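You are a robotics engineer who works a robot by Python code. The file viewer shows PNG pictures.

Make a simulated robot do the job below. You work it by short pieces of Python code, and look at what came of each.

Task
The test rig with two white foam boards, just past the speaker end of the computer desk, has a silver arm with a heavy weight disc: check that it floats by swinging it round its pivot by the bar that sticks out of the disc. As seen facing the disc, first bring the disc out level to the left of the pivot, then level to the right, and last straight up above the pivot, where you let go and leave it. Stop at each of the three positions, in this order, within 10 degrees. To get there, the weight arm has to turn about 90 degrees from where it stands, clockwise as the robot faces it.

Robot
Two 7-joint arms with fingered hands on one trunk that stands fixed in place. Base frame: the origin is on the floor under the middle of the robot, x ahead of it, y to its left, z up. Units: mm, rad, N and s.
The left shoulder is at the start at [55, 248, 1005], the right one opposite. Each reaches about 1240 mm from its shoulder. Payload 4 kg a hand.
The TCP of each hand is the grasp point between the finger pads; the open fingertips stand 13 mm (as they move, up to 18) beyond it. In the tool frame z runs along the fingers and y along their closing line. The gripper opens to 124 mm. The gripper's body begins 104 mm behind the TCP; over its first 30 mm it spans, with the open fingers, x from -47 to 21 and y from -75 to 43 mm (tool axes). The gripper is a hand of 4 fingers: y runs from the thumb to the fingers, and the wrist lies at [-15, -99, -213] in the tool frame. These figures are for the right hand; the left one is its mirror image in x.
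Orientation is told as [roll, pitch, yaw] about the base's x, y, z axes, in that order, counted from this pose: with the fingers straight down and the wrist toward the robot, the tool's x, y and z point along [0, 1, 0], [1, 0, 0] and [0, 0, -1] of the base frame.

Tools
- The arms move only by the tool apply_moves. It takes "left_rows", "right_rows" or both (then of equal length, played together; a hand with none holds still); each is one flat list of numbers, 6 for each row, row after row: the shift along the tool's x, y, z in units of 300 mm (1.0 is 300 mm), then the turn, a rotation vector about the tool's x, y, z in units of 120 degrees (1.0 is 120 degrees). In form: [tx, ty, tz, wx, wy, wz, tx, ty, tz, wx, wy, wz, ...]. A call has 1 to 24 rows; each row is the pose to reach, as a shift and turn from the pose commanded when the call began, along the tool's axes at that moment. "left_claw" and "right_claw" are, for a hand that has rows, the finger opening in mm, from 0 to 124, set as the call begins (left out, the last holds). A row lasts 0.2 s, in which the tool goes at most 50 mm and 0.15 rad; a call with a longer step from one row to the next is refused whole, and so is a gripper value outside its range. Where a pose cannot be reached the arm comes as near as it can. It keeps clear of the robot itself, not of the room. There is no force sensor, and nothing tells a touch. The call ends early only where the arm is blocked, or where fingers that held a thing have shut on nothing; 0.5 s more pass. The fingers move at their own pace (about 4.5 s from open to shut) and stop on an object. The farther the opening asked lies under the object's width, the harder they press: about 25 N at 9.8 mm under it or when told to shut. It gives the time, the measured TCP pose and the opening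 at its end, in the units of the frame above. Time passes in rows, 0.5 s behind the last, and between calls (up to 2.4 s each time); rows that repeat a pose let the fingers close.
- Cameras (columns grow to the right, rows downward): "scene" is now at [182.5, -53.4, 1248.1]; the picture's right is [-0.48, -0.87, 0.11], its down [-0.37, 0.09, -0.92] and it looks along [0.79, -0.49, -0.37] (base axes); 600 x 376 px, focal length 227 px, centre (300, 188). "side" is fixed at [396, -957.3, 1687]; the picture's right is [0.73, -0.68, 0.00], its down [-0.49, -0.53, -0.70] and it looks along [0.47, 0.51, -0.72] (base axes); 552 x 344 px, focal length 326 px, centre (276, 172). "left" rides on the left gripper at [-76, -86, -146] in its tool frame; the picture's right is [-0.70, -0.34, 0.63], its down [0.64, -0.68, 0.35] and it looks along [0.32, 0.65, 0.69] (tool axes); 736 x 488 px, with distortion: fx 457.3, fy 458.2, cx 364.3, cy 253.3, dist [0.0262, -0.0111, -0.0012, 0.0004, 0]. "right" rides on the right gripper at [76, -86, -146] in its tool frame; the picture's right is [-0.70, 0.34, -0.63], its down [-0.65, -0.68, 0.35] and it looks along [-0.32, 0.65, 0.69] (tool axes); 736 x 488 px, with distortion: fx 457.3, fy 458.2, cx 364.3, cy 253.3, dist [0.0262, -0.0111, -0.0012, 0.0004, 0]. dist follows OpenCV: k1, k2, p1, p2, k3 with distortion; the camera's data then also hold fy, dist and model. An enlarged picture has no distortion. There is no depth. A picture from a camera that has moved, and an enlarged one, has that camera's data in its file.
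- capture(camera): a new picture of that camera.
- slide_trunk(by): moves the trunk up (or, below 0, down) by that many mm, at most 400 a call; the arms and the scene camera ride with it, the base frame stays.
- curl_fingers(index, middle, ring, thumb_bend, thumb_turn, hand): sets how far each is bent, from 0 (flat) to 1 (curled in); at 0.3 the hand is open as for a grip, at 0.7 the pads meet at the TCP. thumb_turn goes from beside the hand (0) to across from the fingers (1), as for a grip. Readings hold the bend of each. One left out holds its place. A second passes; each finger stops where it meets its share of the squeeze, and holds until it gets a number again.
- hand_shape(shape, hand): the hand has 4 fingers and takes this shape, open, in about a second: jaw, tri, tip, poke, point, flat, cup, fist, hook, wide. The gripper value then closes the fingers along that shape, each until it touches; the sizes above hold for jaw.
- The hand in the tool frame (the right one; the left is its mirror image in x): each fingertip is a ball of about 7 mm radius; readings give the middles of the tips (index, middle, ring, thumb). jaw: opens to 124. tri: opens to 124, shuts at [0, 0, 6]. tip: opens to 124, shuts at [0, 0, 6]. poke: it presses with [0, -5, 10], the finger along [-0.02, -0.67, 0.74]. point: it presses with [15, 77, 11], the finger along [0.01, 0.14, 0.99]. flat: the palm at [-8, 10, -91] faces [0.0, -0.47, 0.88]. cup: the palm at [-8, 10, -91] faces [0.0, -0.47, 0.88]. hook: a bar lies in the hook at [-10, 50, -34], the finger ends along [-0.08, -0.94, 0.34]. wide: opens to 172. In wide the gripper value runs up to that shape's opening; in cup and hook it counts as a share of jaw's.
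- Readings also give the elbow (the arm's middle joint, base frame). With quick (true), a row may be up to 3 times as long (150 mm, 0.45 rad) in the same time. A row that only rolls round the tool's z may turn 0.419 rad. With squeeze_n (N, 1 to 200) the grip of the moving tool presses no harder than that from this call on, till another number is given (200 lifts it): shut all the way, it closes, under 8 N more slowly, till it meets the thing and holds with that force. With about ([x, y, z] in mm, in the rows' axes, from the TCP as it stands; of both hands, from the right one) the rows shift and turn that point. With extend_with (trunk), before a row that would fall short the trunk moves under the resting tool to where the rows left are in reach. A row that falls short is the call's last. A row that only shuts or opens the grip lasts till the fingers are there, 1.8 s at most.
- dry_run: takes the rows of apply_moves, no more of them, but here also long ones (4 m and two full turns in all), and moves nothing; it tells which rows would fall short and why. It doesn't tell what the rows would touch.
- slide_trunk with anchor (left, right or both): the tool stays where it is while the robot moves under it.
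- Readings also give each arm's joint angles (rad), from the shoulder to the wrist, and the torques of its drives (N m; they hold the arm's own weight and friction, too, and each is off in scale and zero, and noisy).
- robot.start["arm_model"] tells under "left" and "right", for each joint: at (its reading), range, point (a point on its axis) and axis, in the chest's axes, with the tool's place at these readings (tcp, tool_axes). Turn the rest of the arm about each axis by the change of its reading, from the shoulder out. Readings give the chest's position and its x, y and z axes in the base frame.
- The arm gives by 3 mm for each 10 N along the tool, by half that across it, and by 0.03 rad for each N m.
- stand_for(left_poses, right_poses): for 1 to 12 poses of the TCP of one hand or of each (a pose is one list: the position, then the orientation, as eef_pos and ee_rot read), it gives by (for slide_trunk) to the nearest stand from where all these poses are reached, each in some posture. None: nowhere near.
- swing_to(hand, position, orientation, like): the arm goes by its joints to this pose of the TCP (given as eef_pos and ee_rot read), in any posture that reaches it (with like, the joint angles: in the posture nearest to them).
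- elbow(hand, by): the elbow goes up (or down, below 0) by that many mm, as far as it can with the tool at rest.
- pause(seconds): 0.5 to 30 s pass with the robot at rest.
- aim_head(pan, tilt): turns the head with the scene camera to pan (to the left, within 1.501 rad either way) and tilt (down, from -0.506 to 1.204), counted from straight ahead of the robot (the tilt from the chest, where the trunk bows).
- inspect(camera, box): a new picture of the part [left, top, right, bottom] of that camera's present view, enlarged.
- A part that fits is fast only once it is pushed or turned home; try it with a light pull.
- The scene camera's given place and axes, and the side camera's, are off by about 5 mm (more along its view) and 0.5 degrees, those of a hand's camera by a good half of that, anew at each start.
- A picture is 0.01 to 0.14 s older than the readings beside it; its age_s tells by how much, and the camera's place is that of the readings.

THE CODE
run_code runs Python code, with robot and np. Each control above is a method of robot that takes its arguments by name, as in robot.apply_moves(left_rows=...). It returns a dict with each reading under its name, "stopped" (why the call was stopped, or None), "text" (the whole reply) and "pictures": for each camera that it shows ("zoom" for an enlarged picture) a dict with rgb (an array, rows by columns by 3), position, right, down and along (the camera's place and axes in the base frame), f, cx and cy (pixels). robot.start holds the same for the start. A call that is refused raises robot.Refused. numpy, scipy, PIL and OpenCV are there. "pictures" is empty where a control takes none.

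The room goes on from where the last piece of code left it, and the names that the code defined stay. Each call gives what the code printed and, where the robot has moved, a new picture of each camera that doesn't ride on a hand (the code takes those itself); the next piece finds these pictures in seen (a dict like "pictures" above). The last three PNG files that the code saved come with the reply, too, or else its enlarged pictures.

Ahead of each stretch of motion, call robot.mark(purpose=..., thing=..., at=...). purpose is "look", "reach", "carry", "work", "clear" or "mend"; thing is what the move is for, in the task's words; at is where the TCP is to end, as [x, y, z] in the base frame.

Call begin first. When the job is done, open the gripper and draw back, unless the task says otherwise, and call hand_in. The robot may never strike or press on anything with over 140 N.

Request:
begin()

```text
The code runs in /workdir/runs/start0.
time: 0.0
left_eef_pos: [889.7, -20.5, 1230.1]
left_ee_rot: [0.002, -0.001, 0.001]
left_finger_gap: 123.6
left_shape: jaw
left_bend: [0.3, 0.3, 0.3, 0.3, 0.98]
left_fingertips: [[-7.5, 68.6, 4.5], [8.6, 69.0, 4.9], [25.9, 69.5, 0.6], [-0.8, -68.1, 1.0]]
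left_joint angles: [1.873, -0.016, -0.552, 1.112, 0.497, -1.99, 0.553]
left_joint torques: [40.48, -1.09, 3.63, 7.09, -0.27, 1.01, -0.06]
left_elbow: [570.8, 220.2, 1077.3]
right_eef_pos: [516.2, -618.4, 1277.5]
right_ee_rot: [0.002, 0.001, 0.001]
right_finger_gap: 123.9
right_shape: jaw
right_bend: [0.3, 0.3, 0.3, 0.3, 0.98]
right_fingertips: [[8.5, 69.7, 5.2], [-9.3, 69.3, 5.2], [-26.0, 70.2, -0.2], [-0.4, -69.6, 1.1]]
right_joint angles: [2.107, 1.306, -0.803, 1.702, 1.534, -2.021, 0.353]
right_joint torques: [20.01, -10.68, 9.49, -2.6, -0.22, 0.85, 0.0]
right_elbow: [199.4, -745.3, 1078.7]
trunk travel left (down, up): [-174.0, 304.0]
chest position: [21.8, -3.4, 1011.2]
chest axes: [[0.9745, 0.0012, -0.2245], [-0.0002, 1.0, 0.0044], [0.2245, -0.0043, 0.9745]]
head pan, tilt: [-0.52, 0.178]
at 0 s; pictures: scene, side
```

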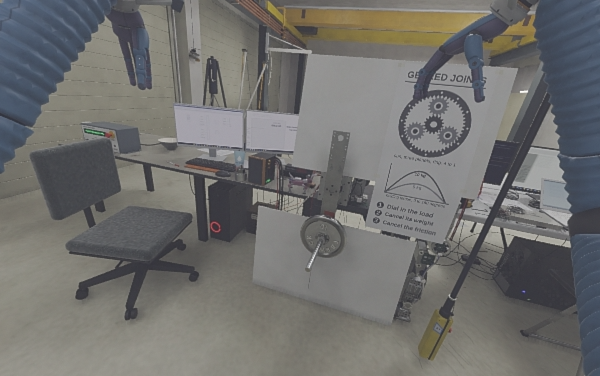

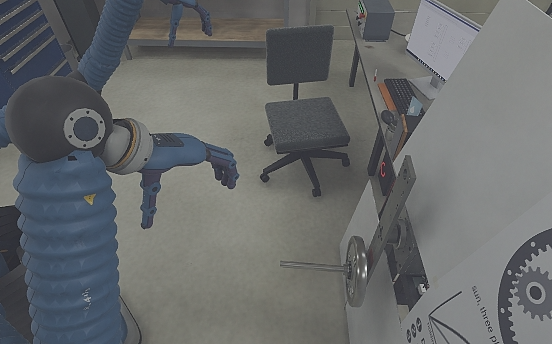

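```python
import json
from PIL import Image
print(robot.start.keys())
print(robot.start['arm_model'])
for k,p in robot.start['pictures'].items():
    print(k,{a:b for a,b in p.items() if a!='rgb'})
z1=robot.inspect(camera='scene',box=[270,120,390,290])
print(z1['text'])
z2=robot.inspect(camera='side',box=[265,145,445,320])
print(z2['text'])
```

```text
dict_keys(['stopped', 'text', 'time', 'left_eef_pos', 'left_ee_rot', 'left_finger_gap', 'left_shape', 'left_bend', 'left_fingertips', 'left_joint angles', 'left_joint torques', 'left_elbow', 'right_eef_pos', 'right_ee_rot', 'right_finger_gap', 'right_shape', 'right_bend', 'right_fingertips', 'right_joint angles', 'right_joint torques', 'right_elbow', 'trunk travel left (down, up)', 'chest position', 'chest axes', 'head pan, tilt', 'pictures', 'arm_model'])
{'left': {'at': [1.87326, -0.01571, -0.55152, 1.11177, 0.49759, -1.99037, 0.5524], 'range': [[-1.15192, 2.96706], [-0.40143, 2.56563], [-2.56563, 2.56563], [0.03491, 2.51327], [-2.86234, 2.86234], [-2.00713, 2.00713], [-3.00197, 3.00197]], 'point': [[34.1, 167.2, 0.3], [34.2, 252.5, -0.1], [182.8, 250.1, 47.2], [519.9, 225.6, 187.3], [583.6, 160.8, 316.4], [643.4, 6.4, 597.7], [685.7, 6.1, 562.5]], 'axis': [[-0.001, -1.0, 0.0043], [-0.3032, 0.0044, 0.9529], [-0.9528, 0.0153, -0.3032], [0.1453, -0.8539, -0.4997], [-0.1832, 0.4731, -0.8618], [-0.3363, -0.8539, -0.3972], [-0.769, 0.0055, 0.6393]], 'slides': [False, False, False, False, False, False, False], 'tcp': [788.7, -10.1, 413.0], 'tool_axes': [[0.001, 1.0, -0.0073], [0.9733, 0.0007, 0.2294], [0.2294, -0.0074, -0.9733]]}, 'right': {'at': [2.10644, 1.30498, -0.80285, 1.70222, 1.53502, -2.02196, 0.35273], 'range': [[-1.15192, 2.96706], [-0.40143, 2.56563], [-2.56563, 2.56563], [0.03491, 2.51327], [-2.86234, 2.86234], [-2.00713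, 2.00713], [-3.00197, 3.00197]], 'point': [[33.8, -158.3, 1.7], [33.7, -243.6, 2.1], [68.7, -394.1, 23.8], [158.9, -738.1, 109.4], [199.8, -723.4, 261.2], [267.0, -619.7, 563.4], [309.2, -620.1, 528.2]], 'axis': [[-0.001, -1.0, 0.0043], [0.5153, -0.0042, -0.857], [0.2242, -0.9645, 0.1395], [-0.9453, -0.1803, 0.2719], [0.2057, 0.3175, 0.9257], [0.2193, -0.9368, 0.2726], [0.7686, -0.0062, -0.6396]], 'slides': [False, False, False, False, False, False, False], 'tcp': [412.2, -606.4, 378.4], 'tool_axes': [[0.0018, 1.0, -0.0076], [0.9734, 0.0, 0.2289], [0.2289, -0.0078, -0.9734]]}}
scene {'position': array([ 182.5,  -53.4, 1248.1]), 'right': array([-0.4844, -0.8682,  0.1078]), 'down': array([-0.3703,  0.0919, -0.9243]), 'along': array([ 0.7926, -0.4877, -0.366 ]), 'f': 227.2, 'cx': 300.0, 'cy': 188.0, 'age_s': 0.021}
right {'position': array([ 428.6, -540.1, 1425.2]), 'right': array([ 0.3384, -0.6965,  0.6328]), 'down': array([-0.6817, -0.645 , -0.3455]), 'along': array([ 0.6487, -0.3145, -0.693 ]), 'f': 457.3, 'cx': 364.3, 'cy': 253.3, 'fy': 458.2, 'dist': array([ 0.0262, -0.0111, -0.0012,  0.0004,  0.    ]), 'model': 'radial', 'age_s': 0.023}
left {'position': array([ 803. ,  -97.6, 1375.6]), 'right': array([-0.3361, -0.6962, -0.6343]), 'down': array([-0.6823,  0.6443, -0.3455]), 'along': array([ 0.6493,  0.3166, -0.6915]), 'f': 457.3, 'cx': 364.3, 'cy': 253.3, 'fy': 458.2, 'dist': array([ 0.0262, -0.0111, -0.0012,  0.0004,  0.    ]), 'model': 'radial', 'age_s': 0.039}
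side {'position': array([ 396. , -957.3, 1687. ]), 'right': array([ 0.7331, -0.6802,  0.    ]), 'down': array([-0.4883, -0.5263, -0.6961]), 'along': array([ 0.4735,  0.5103, -0.718 ]), 'f': 325.6, 'cx': 276.0, 'cy': 172.0, 'age_s': 0.095}
2.21 times; it has an f, cx and cy of its own
1.97 times; it has an f, cx and cy of its own
at 0 s; pictures: 002_zoom.png, 003_zoom.png
```

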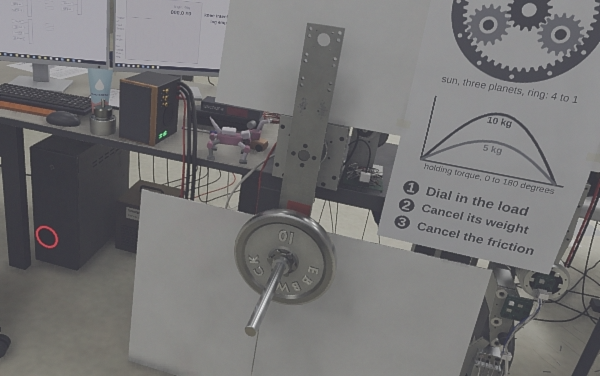

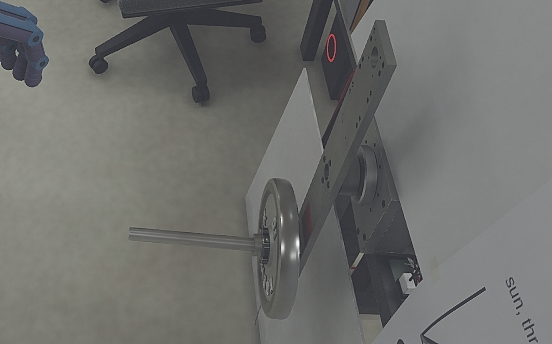

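```python
def sv(p,name,s=1):
    im=Image.fromarray(np.asarray(p['rgb']).astype('uint8'))
    if s!=1: im=im.resize((im.width*s,im.height*s),Image.BICUBIC)
    im.save(name)
def zoom(cam,box):
    return robot.inspect(camera=cam,box=box)['pictures']['zoom']
A=zoom('scene',[290,210,355,280]); sv(A,'A.png',2)
B=zoom('scene',[305,125,365,215]); sv(B,'B.png',2)
R0=robot.capture(camera='right')['pictures']['right']; sv(R0,'R0.png')
```

```text
at 0 s; pictures: A.png, B.png, R0.png
```

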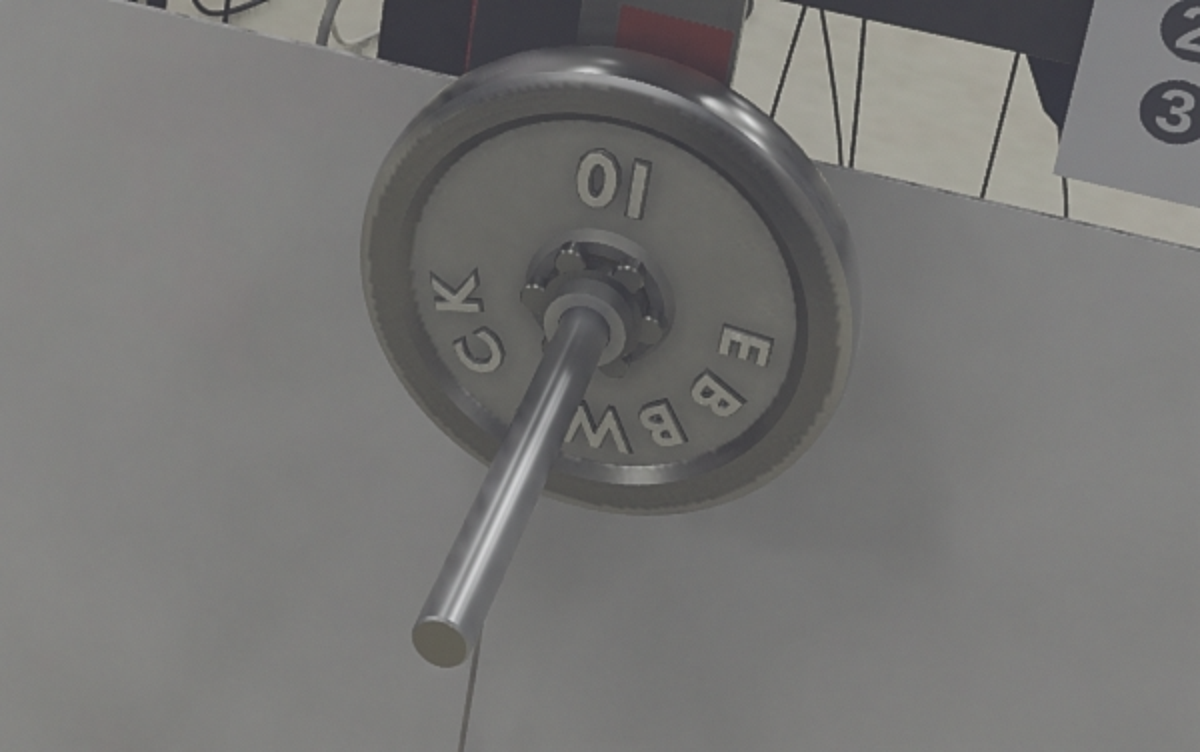

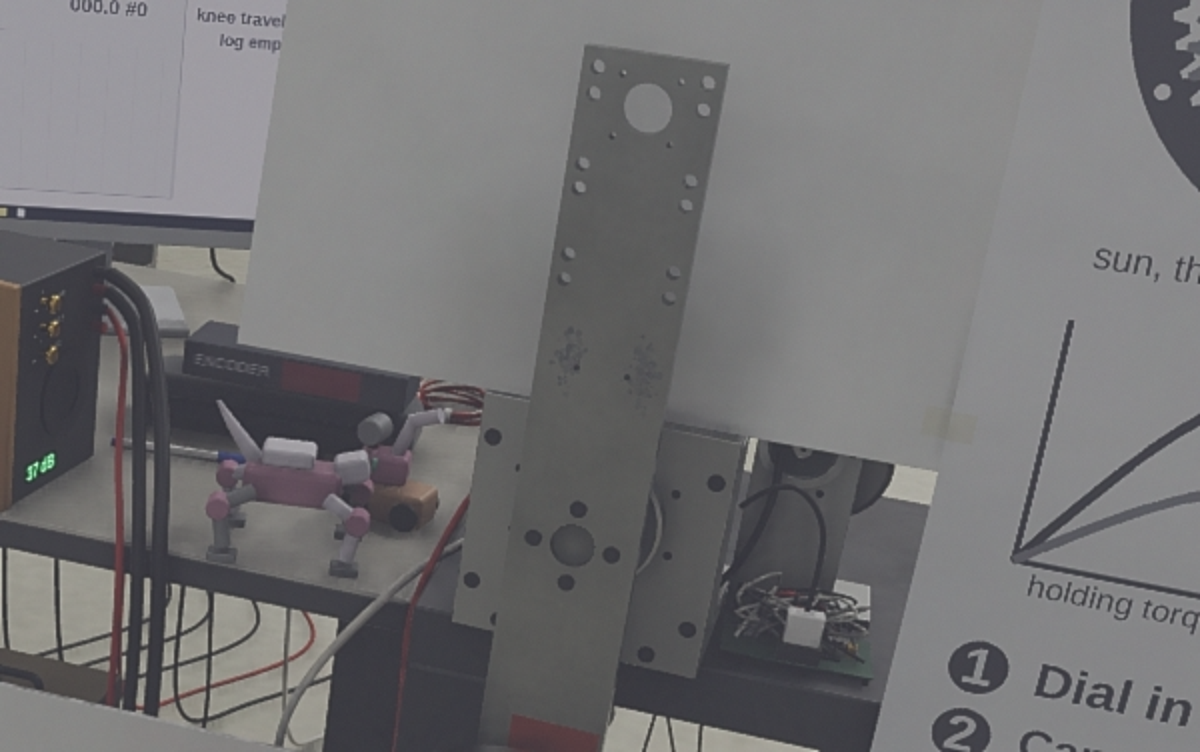

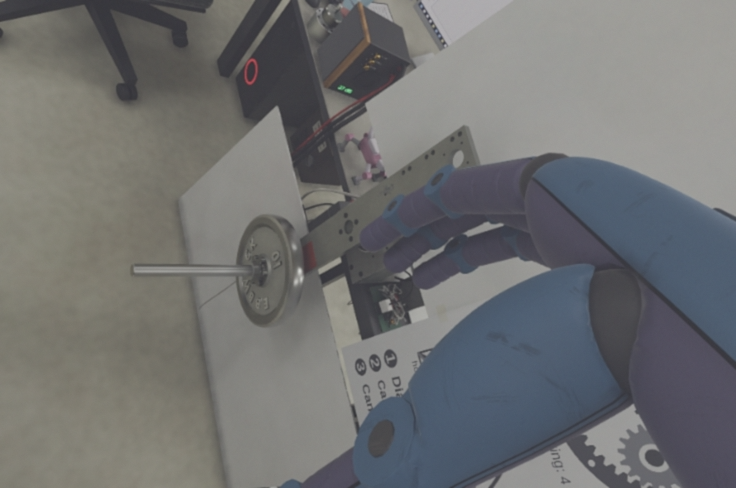

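```python
C=zoom('side',[272,230,382,312]); sv(C,'C.png',2)
D=zoom('side',[355,150,435,250]); sv(D,'D.png',2)
L0=robot.capture(camera='left')['pictures']['left']; sv(L0,'L0.png')
```

```text
at 0 s; pictures: C.png, D.png, L0.png
```

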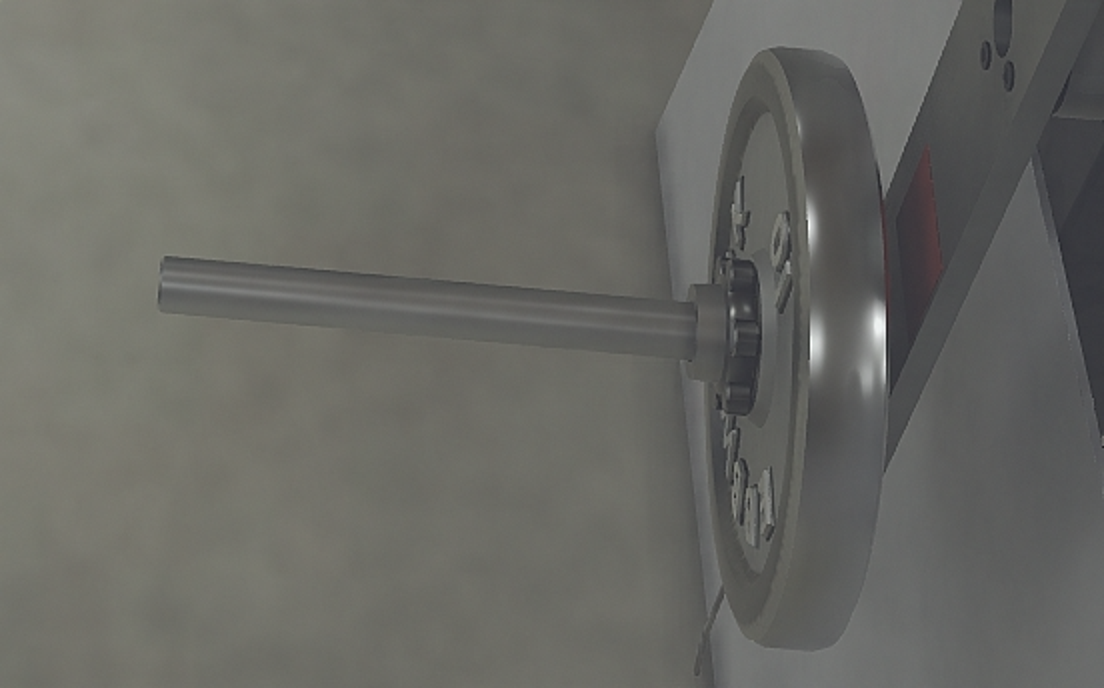

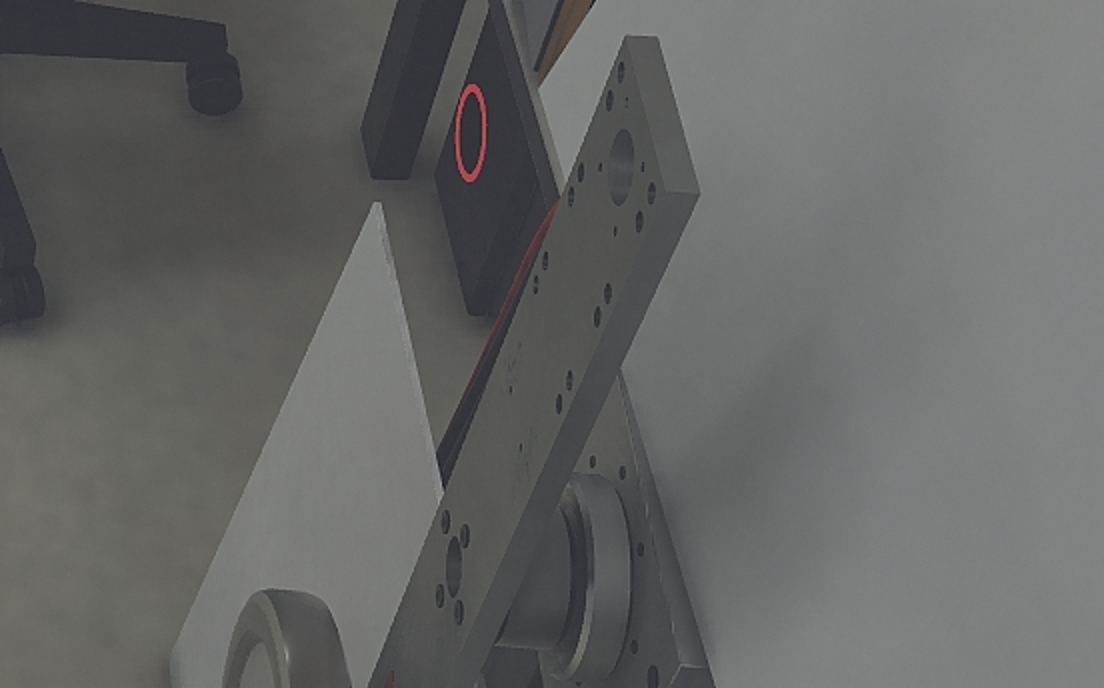

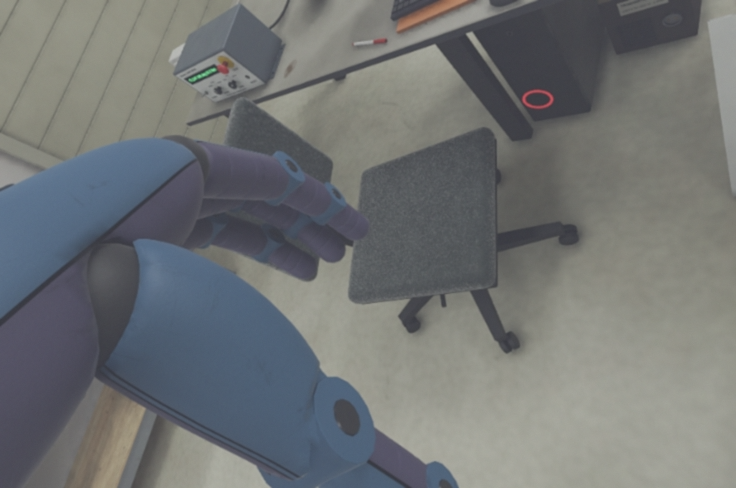

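```python
E=zoom('right',[120,200,320,335]); sv(E,'E.png',2)
F=zoom('right',[310,115,490,255]); sv(F,'F.png',2)
def ray(p,u,v,s=1):
    u=(u+0.5)/s-0.5; v=(v+0.5)/s-0.5
    if 'dist' in p and p.get('dist') is not None:
        import cv2
        K=np.array([[p['f'],0,p['cx']],[0,p.get('fy',p['f']),p['cy']],[0,0,1.]])
        x,y=cv2.undistortPoints(np.array([[[u,v]]],float),K,np.array(p['dist'],float))[0,0]
    else:
        x=(u-p['cx'])/p['f']; y=(v-p['cy'])/p.get('fy',p['f'])
    d=np.array(p['along'])+x*np.array(p['right'])+y*np.array(p['down'])
    return np.array(p['position'],float), d/np.linalg.norm(d)
def tri(rs):
    M=np.zeros((3,3));b=np.zeros(3)
    for o,d in rs:
        P=np.eye(3)-np.outer(d,d); M+=P;b+=P@o
    X=np.linalg.solve(M,b)
    return X,[round(float(np.linalg.norm(np.cross(X-o,d))),1) for o,d in rs]
def proj(p,X,s=1):
    d=np.array(X,float)-p['position']; z=d@p['along']
    x=d@p['right']/z;y=d@p['down']/z
    if p.get('dist') is not None:
        k1,k2,p1,p2,k3=p['dist'];r2=x*x+y*y
        f=1+k1*r2+k2*r2*r2
        x,y=x*f+2*p1*x*y+p2*(r2+2*x*x), y*f+p1*(r2+2*y*y)+2*p2*x*y
    return np.array([(p['cx']+p['f']*x+0.5)*s-0.5,(p['cy']+p.get('fy',p['f'])*y+0.5)*s-0.5])
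np.set_printoptions(precision=3,suppress=True)
print('tip',tri([ray(A,439,642,2),ray(C,161,284,2)]))
print('collar',tri([ray(A,584,332,2),ray(C,690,331,2)]))
print('pivot',tri([ray(B,572,545,2),ray(D,454,566,2)]))
print('hole',tri([ray(B,648,107,2),ray(D,621,167,2)]))
print('TL',tri([ray(B,585,45,2),ray(D,626,37,2)]))
print('TR',tri([ray(B,728,64,2),ray(D,667,192,2)]))
for p in (A,E,F): print({a:b for a,b in p.items() if a!='rgb'})
```

```text
tip (array([ 816.638, -526.729,  567.107]), [2.9, 2.9])
collar (array([ 971.718, -702.686,  569.69 ]), [2.3, 2.3])
pivot (array([1022.847, -760.553,  829.29 ]), [0.2, 0.2])
hole (array([1021.359, -761.577, 1095.059]), [1.9, 1.9])
TL (array([1052.656, -735.333, 1122.878]), [2.3, 2.3])
TR (array([ 992.058, -788.248, 1124.411]), [2.3, 2.3])
{'position': array([ 182.5,  -53.4, 1248.1]), 'right': array([-0.484, -0.868,  0.108]), 'down': array([-0.37 ,  0.092, -0.924]), 'along': array([ 0.793, -0.488, -0.366]), 'f': 1220.6, 'cx': 179.1, 'cy': -118.2, 'age_s': 0.021}
{'position': array([ 428.6, -540.1, 1425.2]), 'right': array([ 0.338, -0.697,  0.633]), 'down': array([-0.682, -0.645, -0.345]), 'along': array([ 0.649, -0.315, -0.693]), 'f': 1651.3, 'cx': 886.2, 'cy': 191.8, 'age_s': 0.023}
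{'position': array([ 428.6, -540.1, 1425.2]), 'right': array([ 0.338, -0.697,  0.633]), 'down': array([-0.682, -0.645, -0.345]), 'along': array([ 0.649, -0.315, -0.693]), 'f': 1597.4, 'cx': 243.7, 'cy': 480.2, 'age_s': 0.023}
at 0 s; pictures: E.png, F.png
```

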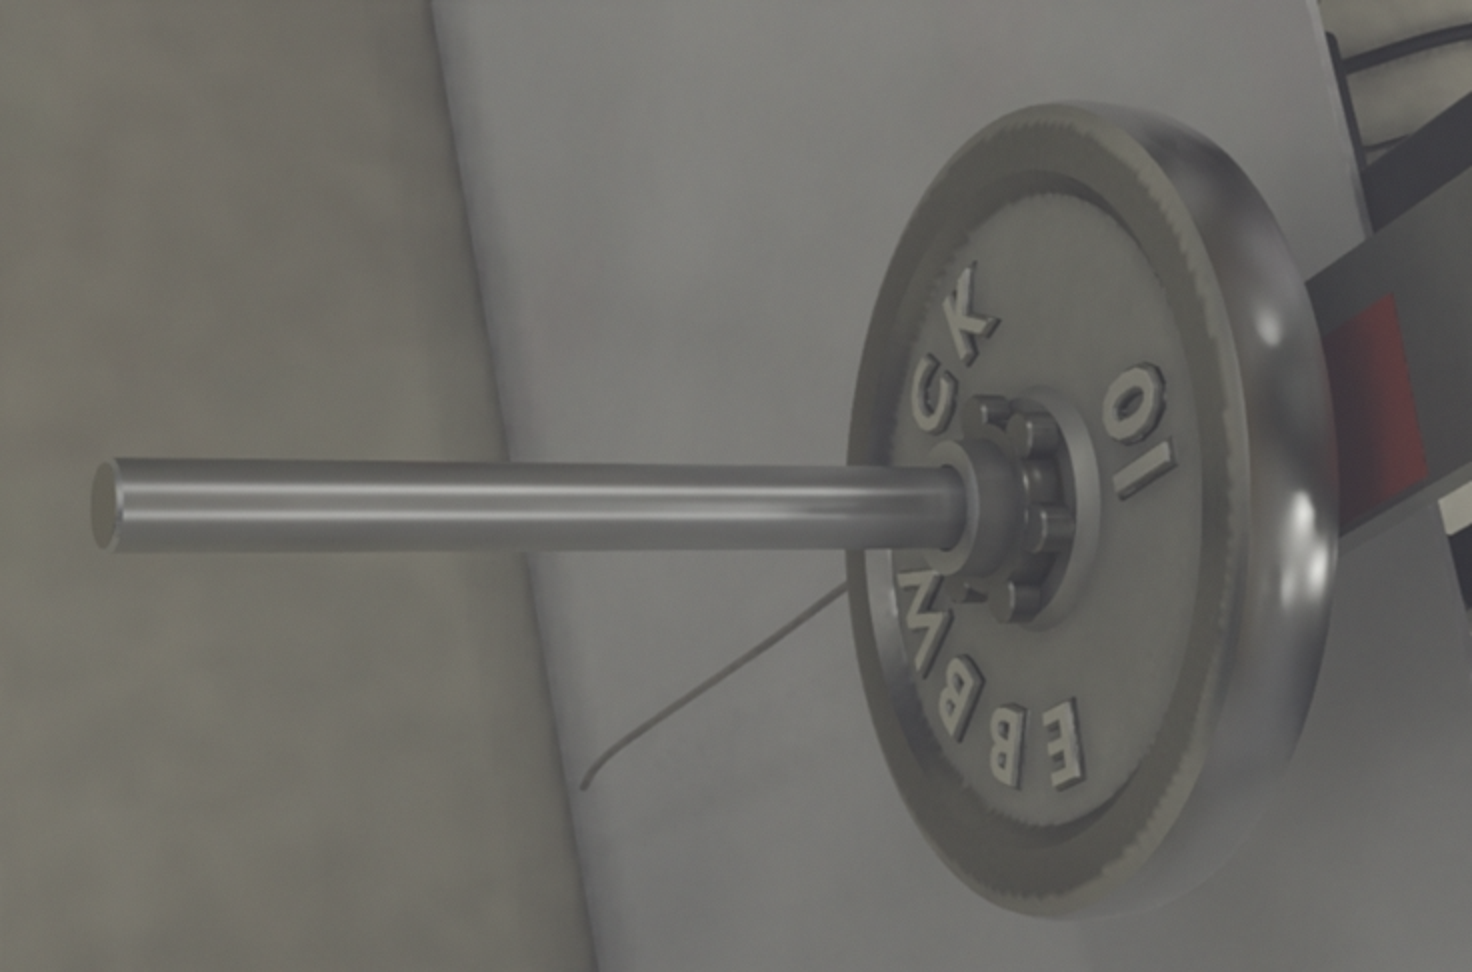

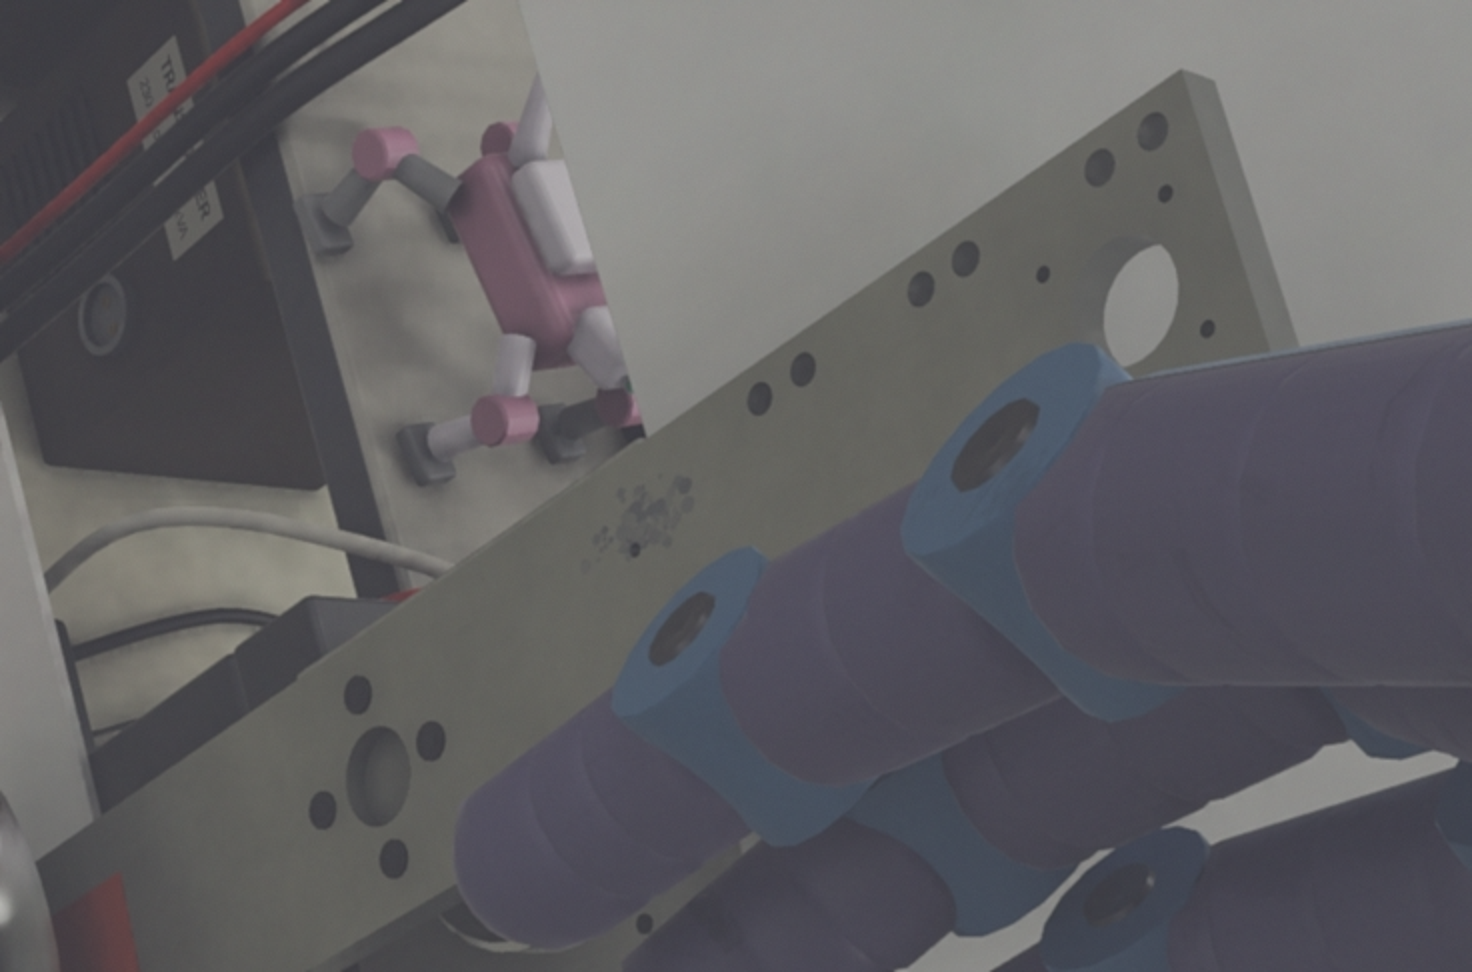

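```python
obs={'tip':[(A,439,642),(C,161,284),(E,106,505)],
'collar':[(A,584,332),(C,690,331),(E,949,507)],
'pivot':[(B,572,545),(D,454,566),(F,377,776)],
'hole':[(B,648,107),(D,621,167),(F,1131,303)],
'TL':[(B,585,45),(D,626,37),(F,1183,69)],
'h1':[(B,598,66),(D,621,72),(F,1153,131)],
'h5':[(B,569,253),(D,545,261),(F,803,369)],
'bL':[(B,533,537),(D,446,521),(F,358,694)],
'bR':[(B,611,554),(D,459,612),(F,394,858)],
'TR':[(B,728,64),(D,667,192)]}
Pts={}
for k,o in obs.items():
    X,e=tri([ray(p,u,v,2) for p,u,v in o]);Pts[k]=X;print(k,X,e)
ax=Pts['collar']-Pts['tip'];print(np.linalg.norm(ax),ax/np.linalg.norm(ax),np.degrees(np.arctan2(ax[1],ax[0])))
e=Pts['TL']-Pts['TR'];print(np.linalg.norm(e),np.degrees(np.arctan2(e[1],e[0]))-90)
print('bar dia',(Pts['tip']-E['position'])@E['along']*93/2/E['f'],(Pts['tip']-C['position'])@C['along']*57/2/C['f'])
sv(robot.capture(camera='scene')['pictures']['scene'],'S.png',2)
G=zoom('scene',[400,60,600,376]); sv(G,'G.png',2)
sv(robot.capture(camera='side')['pictures']['side'],'S2.png',2)
```

```text
tip [ 813.554 -527.327  567.077] [0.3, 5.7, 5.5]
collar [ 968.758 -702.867  569.251] [0.3, 5.0, 5.3]
pivot [1019.786 -759.806  827.314] [3.0, 3.8, 6.7]
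hole [1019.569 -760.961 1091.945] [5.1, 2.3, 6.6]
TL [1051.132 -734.626 1119.61 ] [5.5, 2.2, 6.6]
h1 [1043.792 -740.01  1109.507] [5.3, 2.5, 7.1]
h5 [1042.702 -739.818 1003.169] [4.4, 3.0, 6.9]
bL [1037.804 -743.241  827.111] [2.9, 3.9, 6.6]
bR [1001.004 -775.365  827.6  ] [2.9, 3.7, 6.4]
TR [ 992.058 -788.248 1124.411] [2.3, 2.3]
234.32364957046426 [ 0.662 -0.749  0.009] -48.518393357612474
79.92524913640239 -47.770208666581986
bar dia 23.66482775802557 25.481435646696056
at 0 s; pictures: S.png, G.png, S2.png
```

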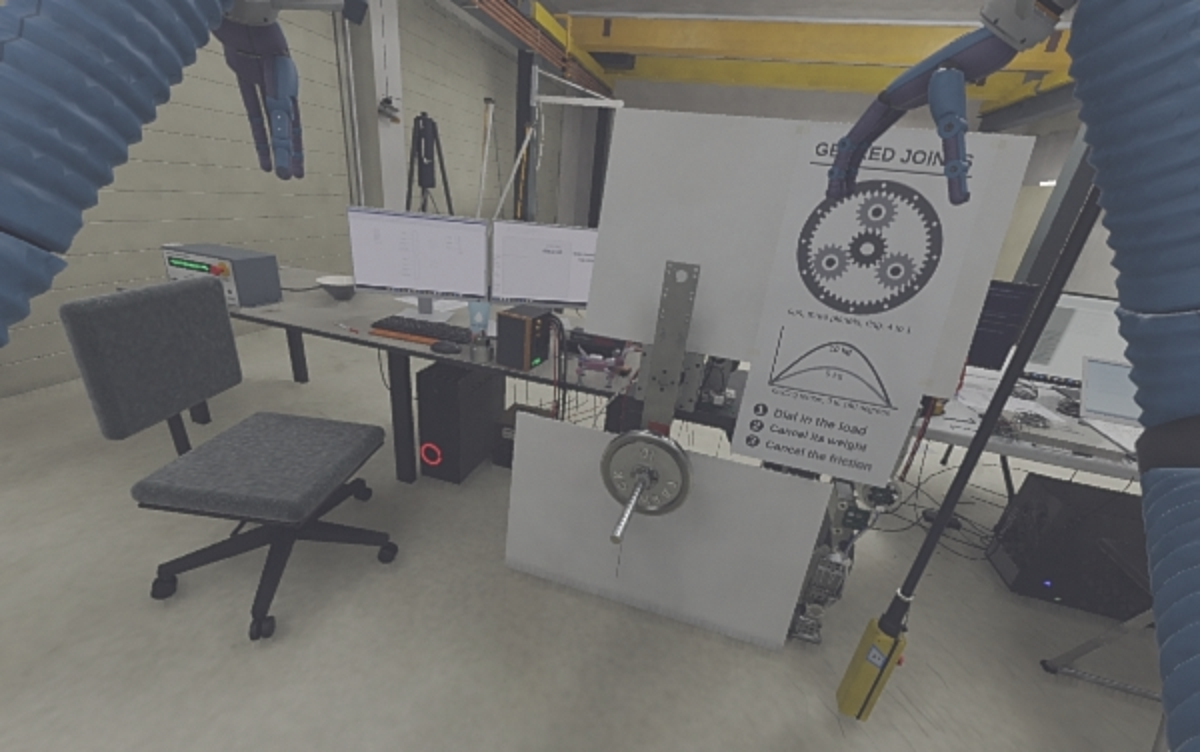

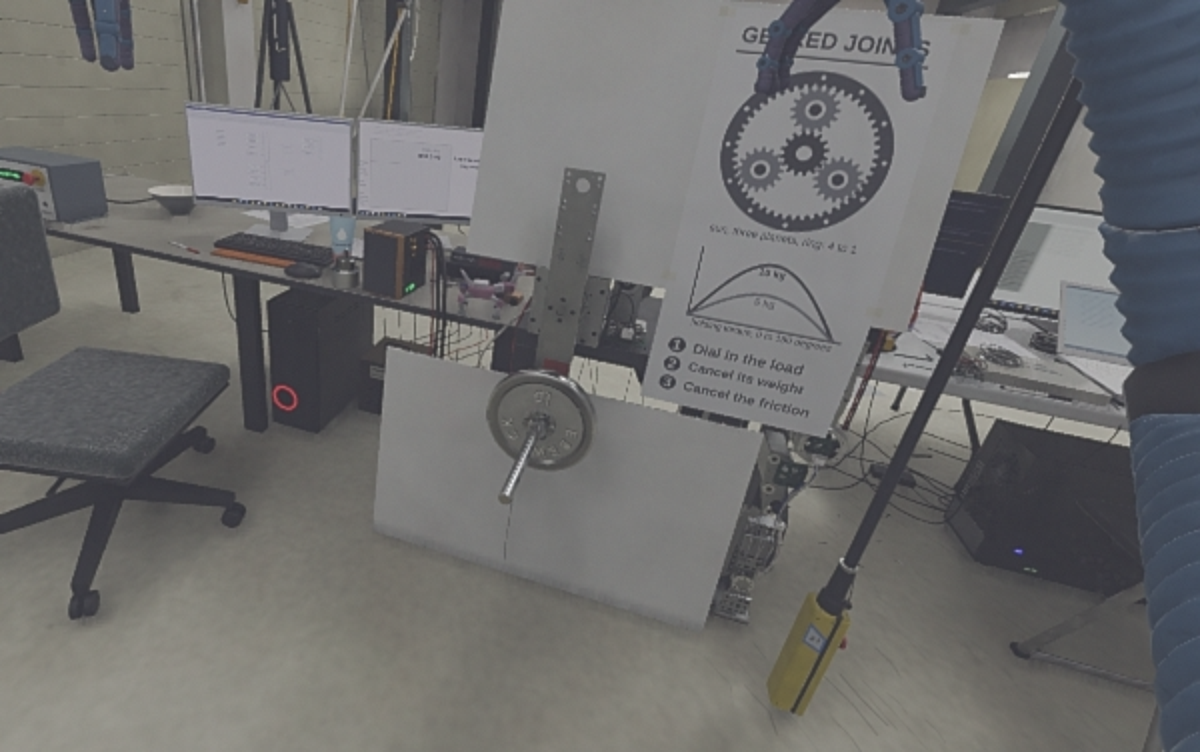

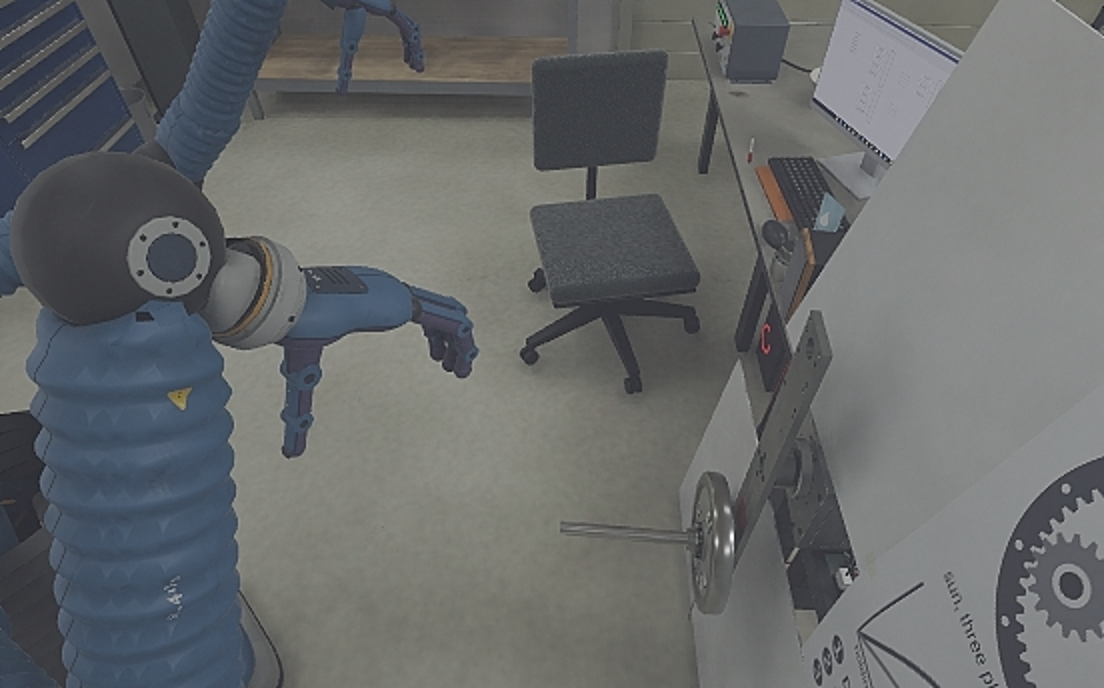

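```python
from scipy.spatial.transform import Rotation as Ro, Slerp
R_0=np.array([[0,1,0],[1,0,0],[0,0,-1.]]).T
def rot2R(r): return Ro.from_euler('xyz',r).as_matrix()@R_0
def R2rot(R): return Ro.from_matrix(R@R_0.T).as_euler('xyz')
az=np.radians(-48.4)
n=np.array([np.cos(az),np.sin(az),0]); up=np.array([0,0,1.]); lf=np.cross(up,n)
piv=Pts['pivot'].copy()
for k in Pts: d=Pts[k]-piv; print(k,np.array([d@n,d@lf,d@up]))
S=robot.start['pictures']['scene']
for uv in [(520,160),(455,297),(430,358),(445,312),(418,345),(437,355)]:
    o,d=ray(S,*uv); print(uv,np.degrees(np.arctan2(d[1],d[0])),o+d*(-o[2]/d[2]))
RAD=259
def pose(th,beta,back=265,dr=0,gam=0):
    # th: clockwise from hanging down, as the robot faces it
    r=-up; b=np.radians(beta)
    z=np.cos(b)*r+np.sin(b)*n; x=np.cos(b)*n-np.sin(b)*r; y=np.cross(z,x)
    Q=Ro.from_rotvec(n*np.radians(th)).as_matrix()
    G_=Ro.from_rotvec(n*np.radians(gam)).as_matrix()
    return piv-n*back+Q@r*(RAD+dr), Q@G_@np.c_[x,y,z]
print(pose(90,30)[0])
def rows(p0,R0_,ps):
    out=[]
    for p,R in ps:
        out+=list(R0_.T@(p-p0)/300)+list(Ro.from_matrix(R0_.T@R).as_rotvec()/np.radians(120))
    return [float(v) for v in out]
p0=np.array(robot.start['right_eef_pos']);Rs=rot2R(robot.start['right_ee_rot'])
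ths=[0,22.5,45,67.5,90,67.5,45,22.5,0,-22.5,-45,-67.5,-90,-112.5,-135,-157.5,-180]
for beta in (15,30,45,60):
    ps=[pose(0,beta,dr=-120)]+[pose(t,beta) for t in ths]
    r=robot.dry_run(right_rows=rows(p0,Rs,ps)); print(beta,r['text'])
```

```text
tip [-310.771    0.128 -260.237]
collar [ -76.458   -0.356 -258.063]
pivot [0. 0. 0.]
hole [  0.719  -0.93  264.631]
TL [  1.982  40.157 292.296]
h1 [  1.134  31.094 282.193]
h5 [  0.268  30.407 175.855]
bL [-0.425 24.472 -0.203]
bR [ -0.835 -24.375   0.286]
TR [  2.859 -39.619 297.097]
(520, 160) -74.59332148086312 [  3302.085 -11373.828      0.   ]
(455, 297) -74.6440742745326 [  664.989 -1810.343     0.   ]
(430, 358) -75.40950122945954 [  481.219 -1200.979     0.   ]
(445, 312) -74.15989219173535 [  620.537 -1597.265     0.   ]
(418, 345) -71.95300461414956 [  557.61  -1204.656     0.   ]
(437, 355) -76.3983265549973 [  473.175 -1254.751     0.   ]
[1037.526 -389.682  827.314]
15 right hand would fall short: row 12, 13, 14, 15, 16, 17, 18 (row 12: joint 3, 6 at its end (1 is at the shoulder); short by 21.0 mm and 0.087 rad; another posture of the arm reaches the last pose; with extend_with the robot looks for a place from which the rows are in reach)
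right fingertips at the last pose, as now bent (base frame): [[900.0, -521.0, 1092.0], [889.0, -509.0, 1096.0], [878.0, -495.0, 1096.0], [791.0, -606.0, 1090.0]]
30 right hand would fall short: row 1 (row 1: joint 6, 7 at its end (1 is at the shoulder); short by 6.0 mm and 0.035 rad; another posture of the arm reaches the last pose; with extend_with the robot looks for a place from which the rows are in reach)
right fingertips at the last pose, as now bent (base frame): [[900.0, -522.0, 1089.0], [890.0, -511.0, 1098.0], [880.0, -497.0, 1102.0], [791.0, -607.0, 1090.0]]
45 right hand would fall short: row 1, 2 (row 1: joint 6, 7 at its end (1 is at the shoulder); short by 54.0 mm and 0.192 rad; another posture of the arm reaches the last pose; with extend_with the robot looks for a place from which the rows are in reach)
right fingertips at the last pose, as now bent (base frame): [[900.0, -522.0, 1087.0], [892.0, -513.0, 1099.0], [882.0, -500.0, 1107.0], [791.0, -607.0, 1090.0]]
60 right hand would fall short: row 1, 2, 3 (row 1: joint 6, 7 at its end (1 is at the shoulder); short by 85.0 mm and 0.332 rad; another posture of the arm reaches the last pose; with extend_with the robot looks for a place from which the rows are in reach)
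right fingertips at the last pose, as now bent (base frame): [[899.0, -521.0, 1084.0], [894.0, -515.0, 1099.0], [886.0, -504.0, 1111.0], [791.0, -607.0, 1089.0]]
at 0 s; pictures: scene, side
```

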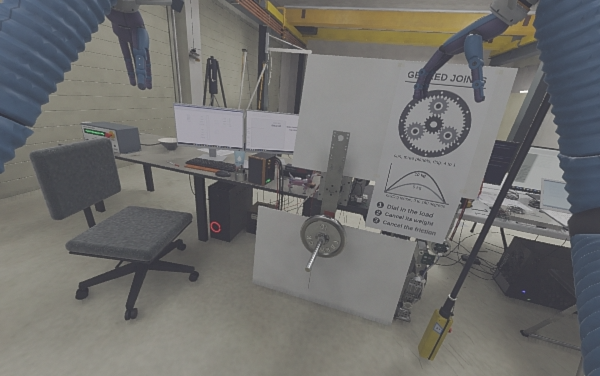

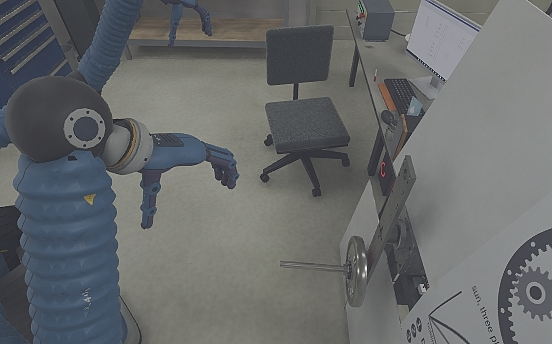

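```python
from scipy.optimize import least_squares
AM=robot.start['arm_model']['right']
q_at=np.array(AM['at']);rng=np.array(AM['range']);Pj=np.array(AM['point']);Aj=np.array(AM['axis']);Aj/=np.linalg.norm(Aj,axis=1)[:,None]
T0=np.array(AM['tcp']);TR0=np.array(AM['tool_axes']).T
Cp=np.array(robot.start['chest position']);CR=np.array(robot.start['chest axes']).T
def rodr(a,t):
    K=np.array([[0,-a[2],a[1]],[a[2],0,-a[0]],[-a[1],a[0],0]]);return np.eye(3)+np.sin(t)*K+(1-np.cos(t))*K@K
def fk(q,full=False):
    R=np.eye(3);t=np.zeros(3);js=[];axs=[]
    for i in range(7):
        js.append(Cp+CR@(R@Pj[i]+t));axs.append(CR@R@Aj[i])
        Ri=rodr(Aj[i],q[i]-q_at[i]); t=t+R@(Pj[i]-Ri@Pj[i]);R=R@Ri
    p=Cp+CR@(R@T0+t);Rt=CR@R@TR0
    return (p,Rt,np.array(js),np.array(axs)) if full else (p,Rt)
print(fk(q_at,True)[0],fk(q_at,True)[2])
def jac(q):
    p,R,js,axs=fk(q,True);return p,R,np.vstack([np.cross(axs,p-js).T/300,axs.T])
mid=rng.mean(1);half=(rng[:,1]-rng[:,0])/2
def ik(p,R,q,it=40,k=0.1):
    q=q.copy()
    for i in range(it):
        pc,Rc,J=jac(q);e=np.r_[(p-pc)/300,Ro.from_matrix(R@Rc.T).as_rotvec()]
        Ji=J.T@np.linalg.inv(J@J.T+1e-3*np.eye(6));dq=Ji@e
        if i<it-5: dq+=(np.eye(7)-Ji@J)@(-k*((q-mid)/half)**5*3)
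        m=np.abs(dq).max(); q=np.clip(q+dq*min(1,0.3/max(m,1e-9)),rng[:,0],rng[:,1])
    return q,np.linalg.norm(e)
ths2=list(range(0,91,15))+list(range(75,-181,-15))
rs=np.random.RandomState(0)
for beta in (30,45,60):
    sols=[]
    for t in range(25):
        q,e=ik(*pose(0,beta),mid+half*rs.uniform(-.8,.8,7),it=100)
        if e<1e-3 and not any(np.abs(q-s).max()<0.5 for s in sols): sols.append(q)
    for q in sols:
        qs=[];es=[];qq=q
        for t in ths2:
            qq,e=ik(*pose(t,beta),qq,it=15);qs.append(qq);es.append(e)
        qs=np.array(qs)
        print(beta,q,'elbow',fk(q,True)[2][3].round(),'err',round(max(es),3),'\n   min',qs.min(0),'\n   max',qs.max(0))
```

```text
[ 508.561 -610.932 1284.744] [[  55.151 -161.667 1004.572]
 [  55.161 -246.969 1004.609]
 [  94.17  -397.52  1017.236]
 [ 201.356 -741.78  1078.89 ]
 [ 275.289 -727.683 1217.701]
 [ 408.599 -625.202 1497.565]
 [ 441.82  -625.4   1453.787]]
30 [ 0.921 -0.101  0.488  1.301 -1.189 -1.648  1.97 ] elbow [ 414. -212.  628.] err 0.0 
   min [ 0.541 -0.213 -0.476  1.294 -1.961 -1.624  0.28 ] 
   max [ 1.134  1.032  0.64   1.736 -0.039 -0.54   2.383]
30 [ 0.989 -0.204  0.671  1.302  1.787  1.521 -1.211] elbow [ 433. -164.  655.] err 0.289 
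   min [ 0.634 -0.401  0.069  1.294 -0.02   0.129 -1.97 ] 
   max [ 1.618  0.575  1.502  1.737  2.623  1.521 -1.072]
30 [ 1.724  0.774 -2.005  1.302 -2.031  1.704  0.071] elbow [ 448. -587.  963.] err 1.257 
   min [ 1.585  0.603 -2.566  1.294 -2.862  0.703 -2.556] 
   max [ 2.767  0.911 -1.411  2.138 -2.002  2.007  0.546]
45 [ 0.817 -0.104  0.405  1.368 -1.231 -1.512  2.174] elbow [ 374. -207.  594.] err 0.0 
   min [ 0.443 -0.296 -0.325  1.343 -1.799 -1.526 -0.246] 
   max [ 1.125  0.971  0.628  1.868 -0.276 -0.454  2.597]
45 [ 0.837 -0.147  0.471  1.369  1.852  1.462 -0.983] elbow [ 381. -187.  602.] err 0.0 
   min [ 0.514 -0.379  0.102  1.343  0.152 -0.199 -2.061] 
   max [ 1.199  0.53   0.778  1.869  2.783  1.472 -0.658]
45 [ 1.725  0.753 -2.085  1.369 -2.194  1.724  0.312] elbow [ 454. -579.  960.] err 1.143 
   min [ 1.671  0.738 -2.566  1.343 -2.862  0.861 -2.791] 
   max [ 2.744  1.065 -1.542  2.147 -2.187  2.007  1.005]
45 [ 1.75   0.742 -2.129  1.368  0.976 -1.706 -2.816] elbow [ 458. -575.  968.] err 3.292 
   min [ 1.677 -0.401 -2.566  1.343  0.757 -2.007 -3.002] 
   max [ 2.967  0.861 -1.551  2.513  1.257 -0.858 -2.132]
60 [ 0.731 -0.088  0.331  1.381  1.819  1.391 -0.717] elbow [ 339. -213.  569.] err 0.041 
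   min [ 0.394 -0.277 -1.638  1.323  1.359  0.441 -3.002] 
   max [ 1.828  1.321  0.479  1.979  2.662  1.404 -0.169]
60 [ 0.724 -0.065  0.299  1.381 -1.294 -1.417  2.432] elbow [ 336. -224.  566.] err 0.0 
   min [ 0.333 -0.393 -0.484  1.323 -1.653 -1.425 -0.409] 
   max [ 1.16   1.09   0.669  1.98  -0.469 -0.634  2.833]
60 [ 1.693  0.716 -2.137  1.381  0.783 -1.791 -2.615] elbow [ 464. -565.  944.] err 2.896 
   min [ 1.389  0.679 -2.566  1.323 -1.091 -2.007 -3.002] 
   max [ 2.967  1.739 -1.176  2.504  0.784 -0.671 -0.902]
60 [ 1.721  0.702 -2.188  1.381 -2.323  1.771  0.546] elbow [ 469. -560.  954.] err 1.248 
   min [ 1.708  0.658 -2.566  1.323 -2.862  1.043 -2.996] 
   max [ 2.673  1.345 -1.715  2.255 -2.299  2.007  1.343]
at 0 s; pictures: none, as the robot has not moved
```

```python
BETA=32;BACK=252
pg,Rg=pose(0,BETA,BACK)
ppre=pg-Rg[:,2]*110
for seed in ([0.921,-0.101,0.488,1.301,-1.189,-1.648,1.97],[0.85,0.3,-0.1,1.4,-0.7,-1.8,2.2],[0.9,0.5,-0.4,1.4,-0.5,-1.8,2.3]):
    qp,e=ik(ppre,Rg,np.array(seed),k=0)
    print('qp',qp,e,fk(qp,True)[2][3].round())
    for s in np.linspace(0,1,9):
        p,R,js,_=fk(q_at+(qp-q_at)*s,True);d=p-piv
        u=(ppre-p0)/np.linalg.norm(ppre-p0)
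        print('  ',p.round(),'rig',np.array([d@n,d@lf,d@up]).round(),'dev',np.linalg.norm(np.cross(p-p0,u)).round(),'wrist',js[5].round(),'elbow',js[3].round())
print(ppre,R2rot(Rg))
```

```text
qp [ 0.915 -0.155  0.429  1.514 -1.253 -1.746  1.839] 1.840357830949774e-15 [ 411. -182.  629.]
   [ 509. -611. 1285.] rig [-451. -283.  457.] dev 9.0 wrist [ 409. -625. 1498.] elbow [ 201. -742. 1079.]
   [ 613. -576. 1299.] rig [-408. -182.  472.] dev 104.0 wrist [ 481. -566. 1494.] elbow [ 292. -706. 1074.]
   [ 709. -544. 1296.] rig [-368.  -89.  469.] dev 193.0 wrist [ 551. -519. 1469.] elbow [ 375. -657. 1042.]
   [ 793. -523. 1270.] rig [-328.  -13.  443.] dev 258.0 wrist [ 617. -484. 1422.] elbow [ 443. -595.  988.]
   [ 860. -518. 1213.] rig [-287.   41.  385.] dev 291.0 wrist [ 681. -459. 1353.] elbow [ 488. -524.  917.]
   [ 906. -526. 1117.] rig [-250.   70.  290.] dev 285.0 wrist [ 739. -442. 1260.] elbow [ 508. -445.  837.]
   [ 919. -539.  984.] rig [-232.   72.  157.] dev 236.0 wrist [ 784. -425. 1140.] elbow [ 500. -360.  757.]
   [ 890. -543.  825.] rig [-249.   47.   -3.] dev 139.0 wrist [ 810. -403.  996.] elbow [ 466. -271.  685.]
   [ 814. -528.  662.] rig [-310.    0. -166.] dev 0.0 wrist [ 804. -368.  834.] elbow [ 411. -182.  629.]
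qp [ 0.842  0.11   0.112  1.514 -0.914 -2.007  1.984] 0.0009297924747422889 [ 385. -308.  606.]
   [ 509. -611. 1285.] rig [-451. -283.  457.] dev 9.0 wrist [ 409. -625. 1498.] elbow [ 201. -742. 1079.]
   [ 605. -586. 1272.] rig [-405. -195.  445.] dev 82.0 wrist [ 491. -576. 1478.] elbow [ 279. -713. 1069.]
   [ 696. -562. 1243.] rig [-363. -110.  415.] dev 153.0 wrist [ 570. -532. 1439.] elbow [ 350. -676. 1035.]
   [ 777. -541. 1193.] rig [-325.  -36.  366.] dev 205.0 wrist [ 641. -495. 1380.] elbow [ 409. -629.  981.]
   [ 841. -528. 1123.] rig [-292.   20.  296.] dev 232.0 wrist [ 705. -464. 1304.] elbow [ 449. -575.  911.]
   [ 883. -524. 1031.] rig [-267.   55.  204.] dev 228.0 wrist [ 756. -438. 1210.] elbow [ 468. -515.  832.]
   [ 897. -526.  918.] rig [-256.   63.   91.] dev 188.0 wrist [ 793. -415. 1098.] elbow [ 463. -450.  750.]
   [ 874. -530.  792.] rig [-269.   44.  -36.] dev 112.0 wrist [ 811. -393.  972.] elbow [ 434. -380.  673.]
   [ 814. -528.  662.] rig [-310.    0. -166.] dev 0.0 wrist [ 804. -368.  834.] elbow [ 385. -308.  606.]
qp [ 0.841  0.113  0.109  1.514 -0.909 -2.007  1.986] 0.004975817309471197 [ 385. -310.  606.]
   [ 509. -611. 1285.] rig [-451. -283.  457.] dev 9.0 wrist [ 409. -625. 1498.] elbow [ 201. -742. 1079.]
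   [ 605. -586. 1272.] rig [-405. -195.  445.] dev 82.0 wrist [ 491. -576. 1478.] elbow [ 279. -713. 1068.]
   [ 696. -562. 1242.] rig [-363. -110.  415.] dev 153.0 wrist [ 570. -533. 1439.] elbow [ 350. -676. 1035.]
   [ 777. -541. 1193.] rig [-325.  -37.  365.] dev 204.0 wrist [ 642. -495. 1380.] elbow [ 408. -630.  981.]
   [ 841. -528. 1123.] rig [-292.   20.  295.] dev 231.0 wrist [ 705. -464. 1303.] elbow [ 449. -576.  911.]
   [ 883. -524. 1030.] rig [-267.   54.  203.] dev 227.0 wrist [ 756. -438. 1209.] elbow [ 467. -516.  832.]
   [ 897. -526.  918.] rig [-256.   63.   91.] dev 188.0 wrist [ 793. -415. 1098.] elbow [ 462. -451.  750.]
   [ 875. -530.  791.] rig [-268.   44.  -36.] dev 112.0 wrist [ 811. -393.  972.] elbow [ 434. -381.  673.]
   [ 814. -528.  662.] rig [-310.    0. -165.] dev 1.0 wrist [ 804. -368.  834.] elbow [ 385. -310.  606.]
[ 813.776 -527.771  661.599] [ 0.559  0.    -2.416]
at 0 s; pictures: none, as the robot has not moved
```

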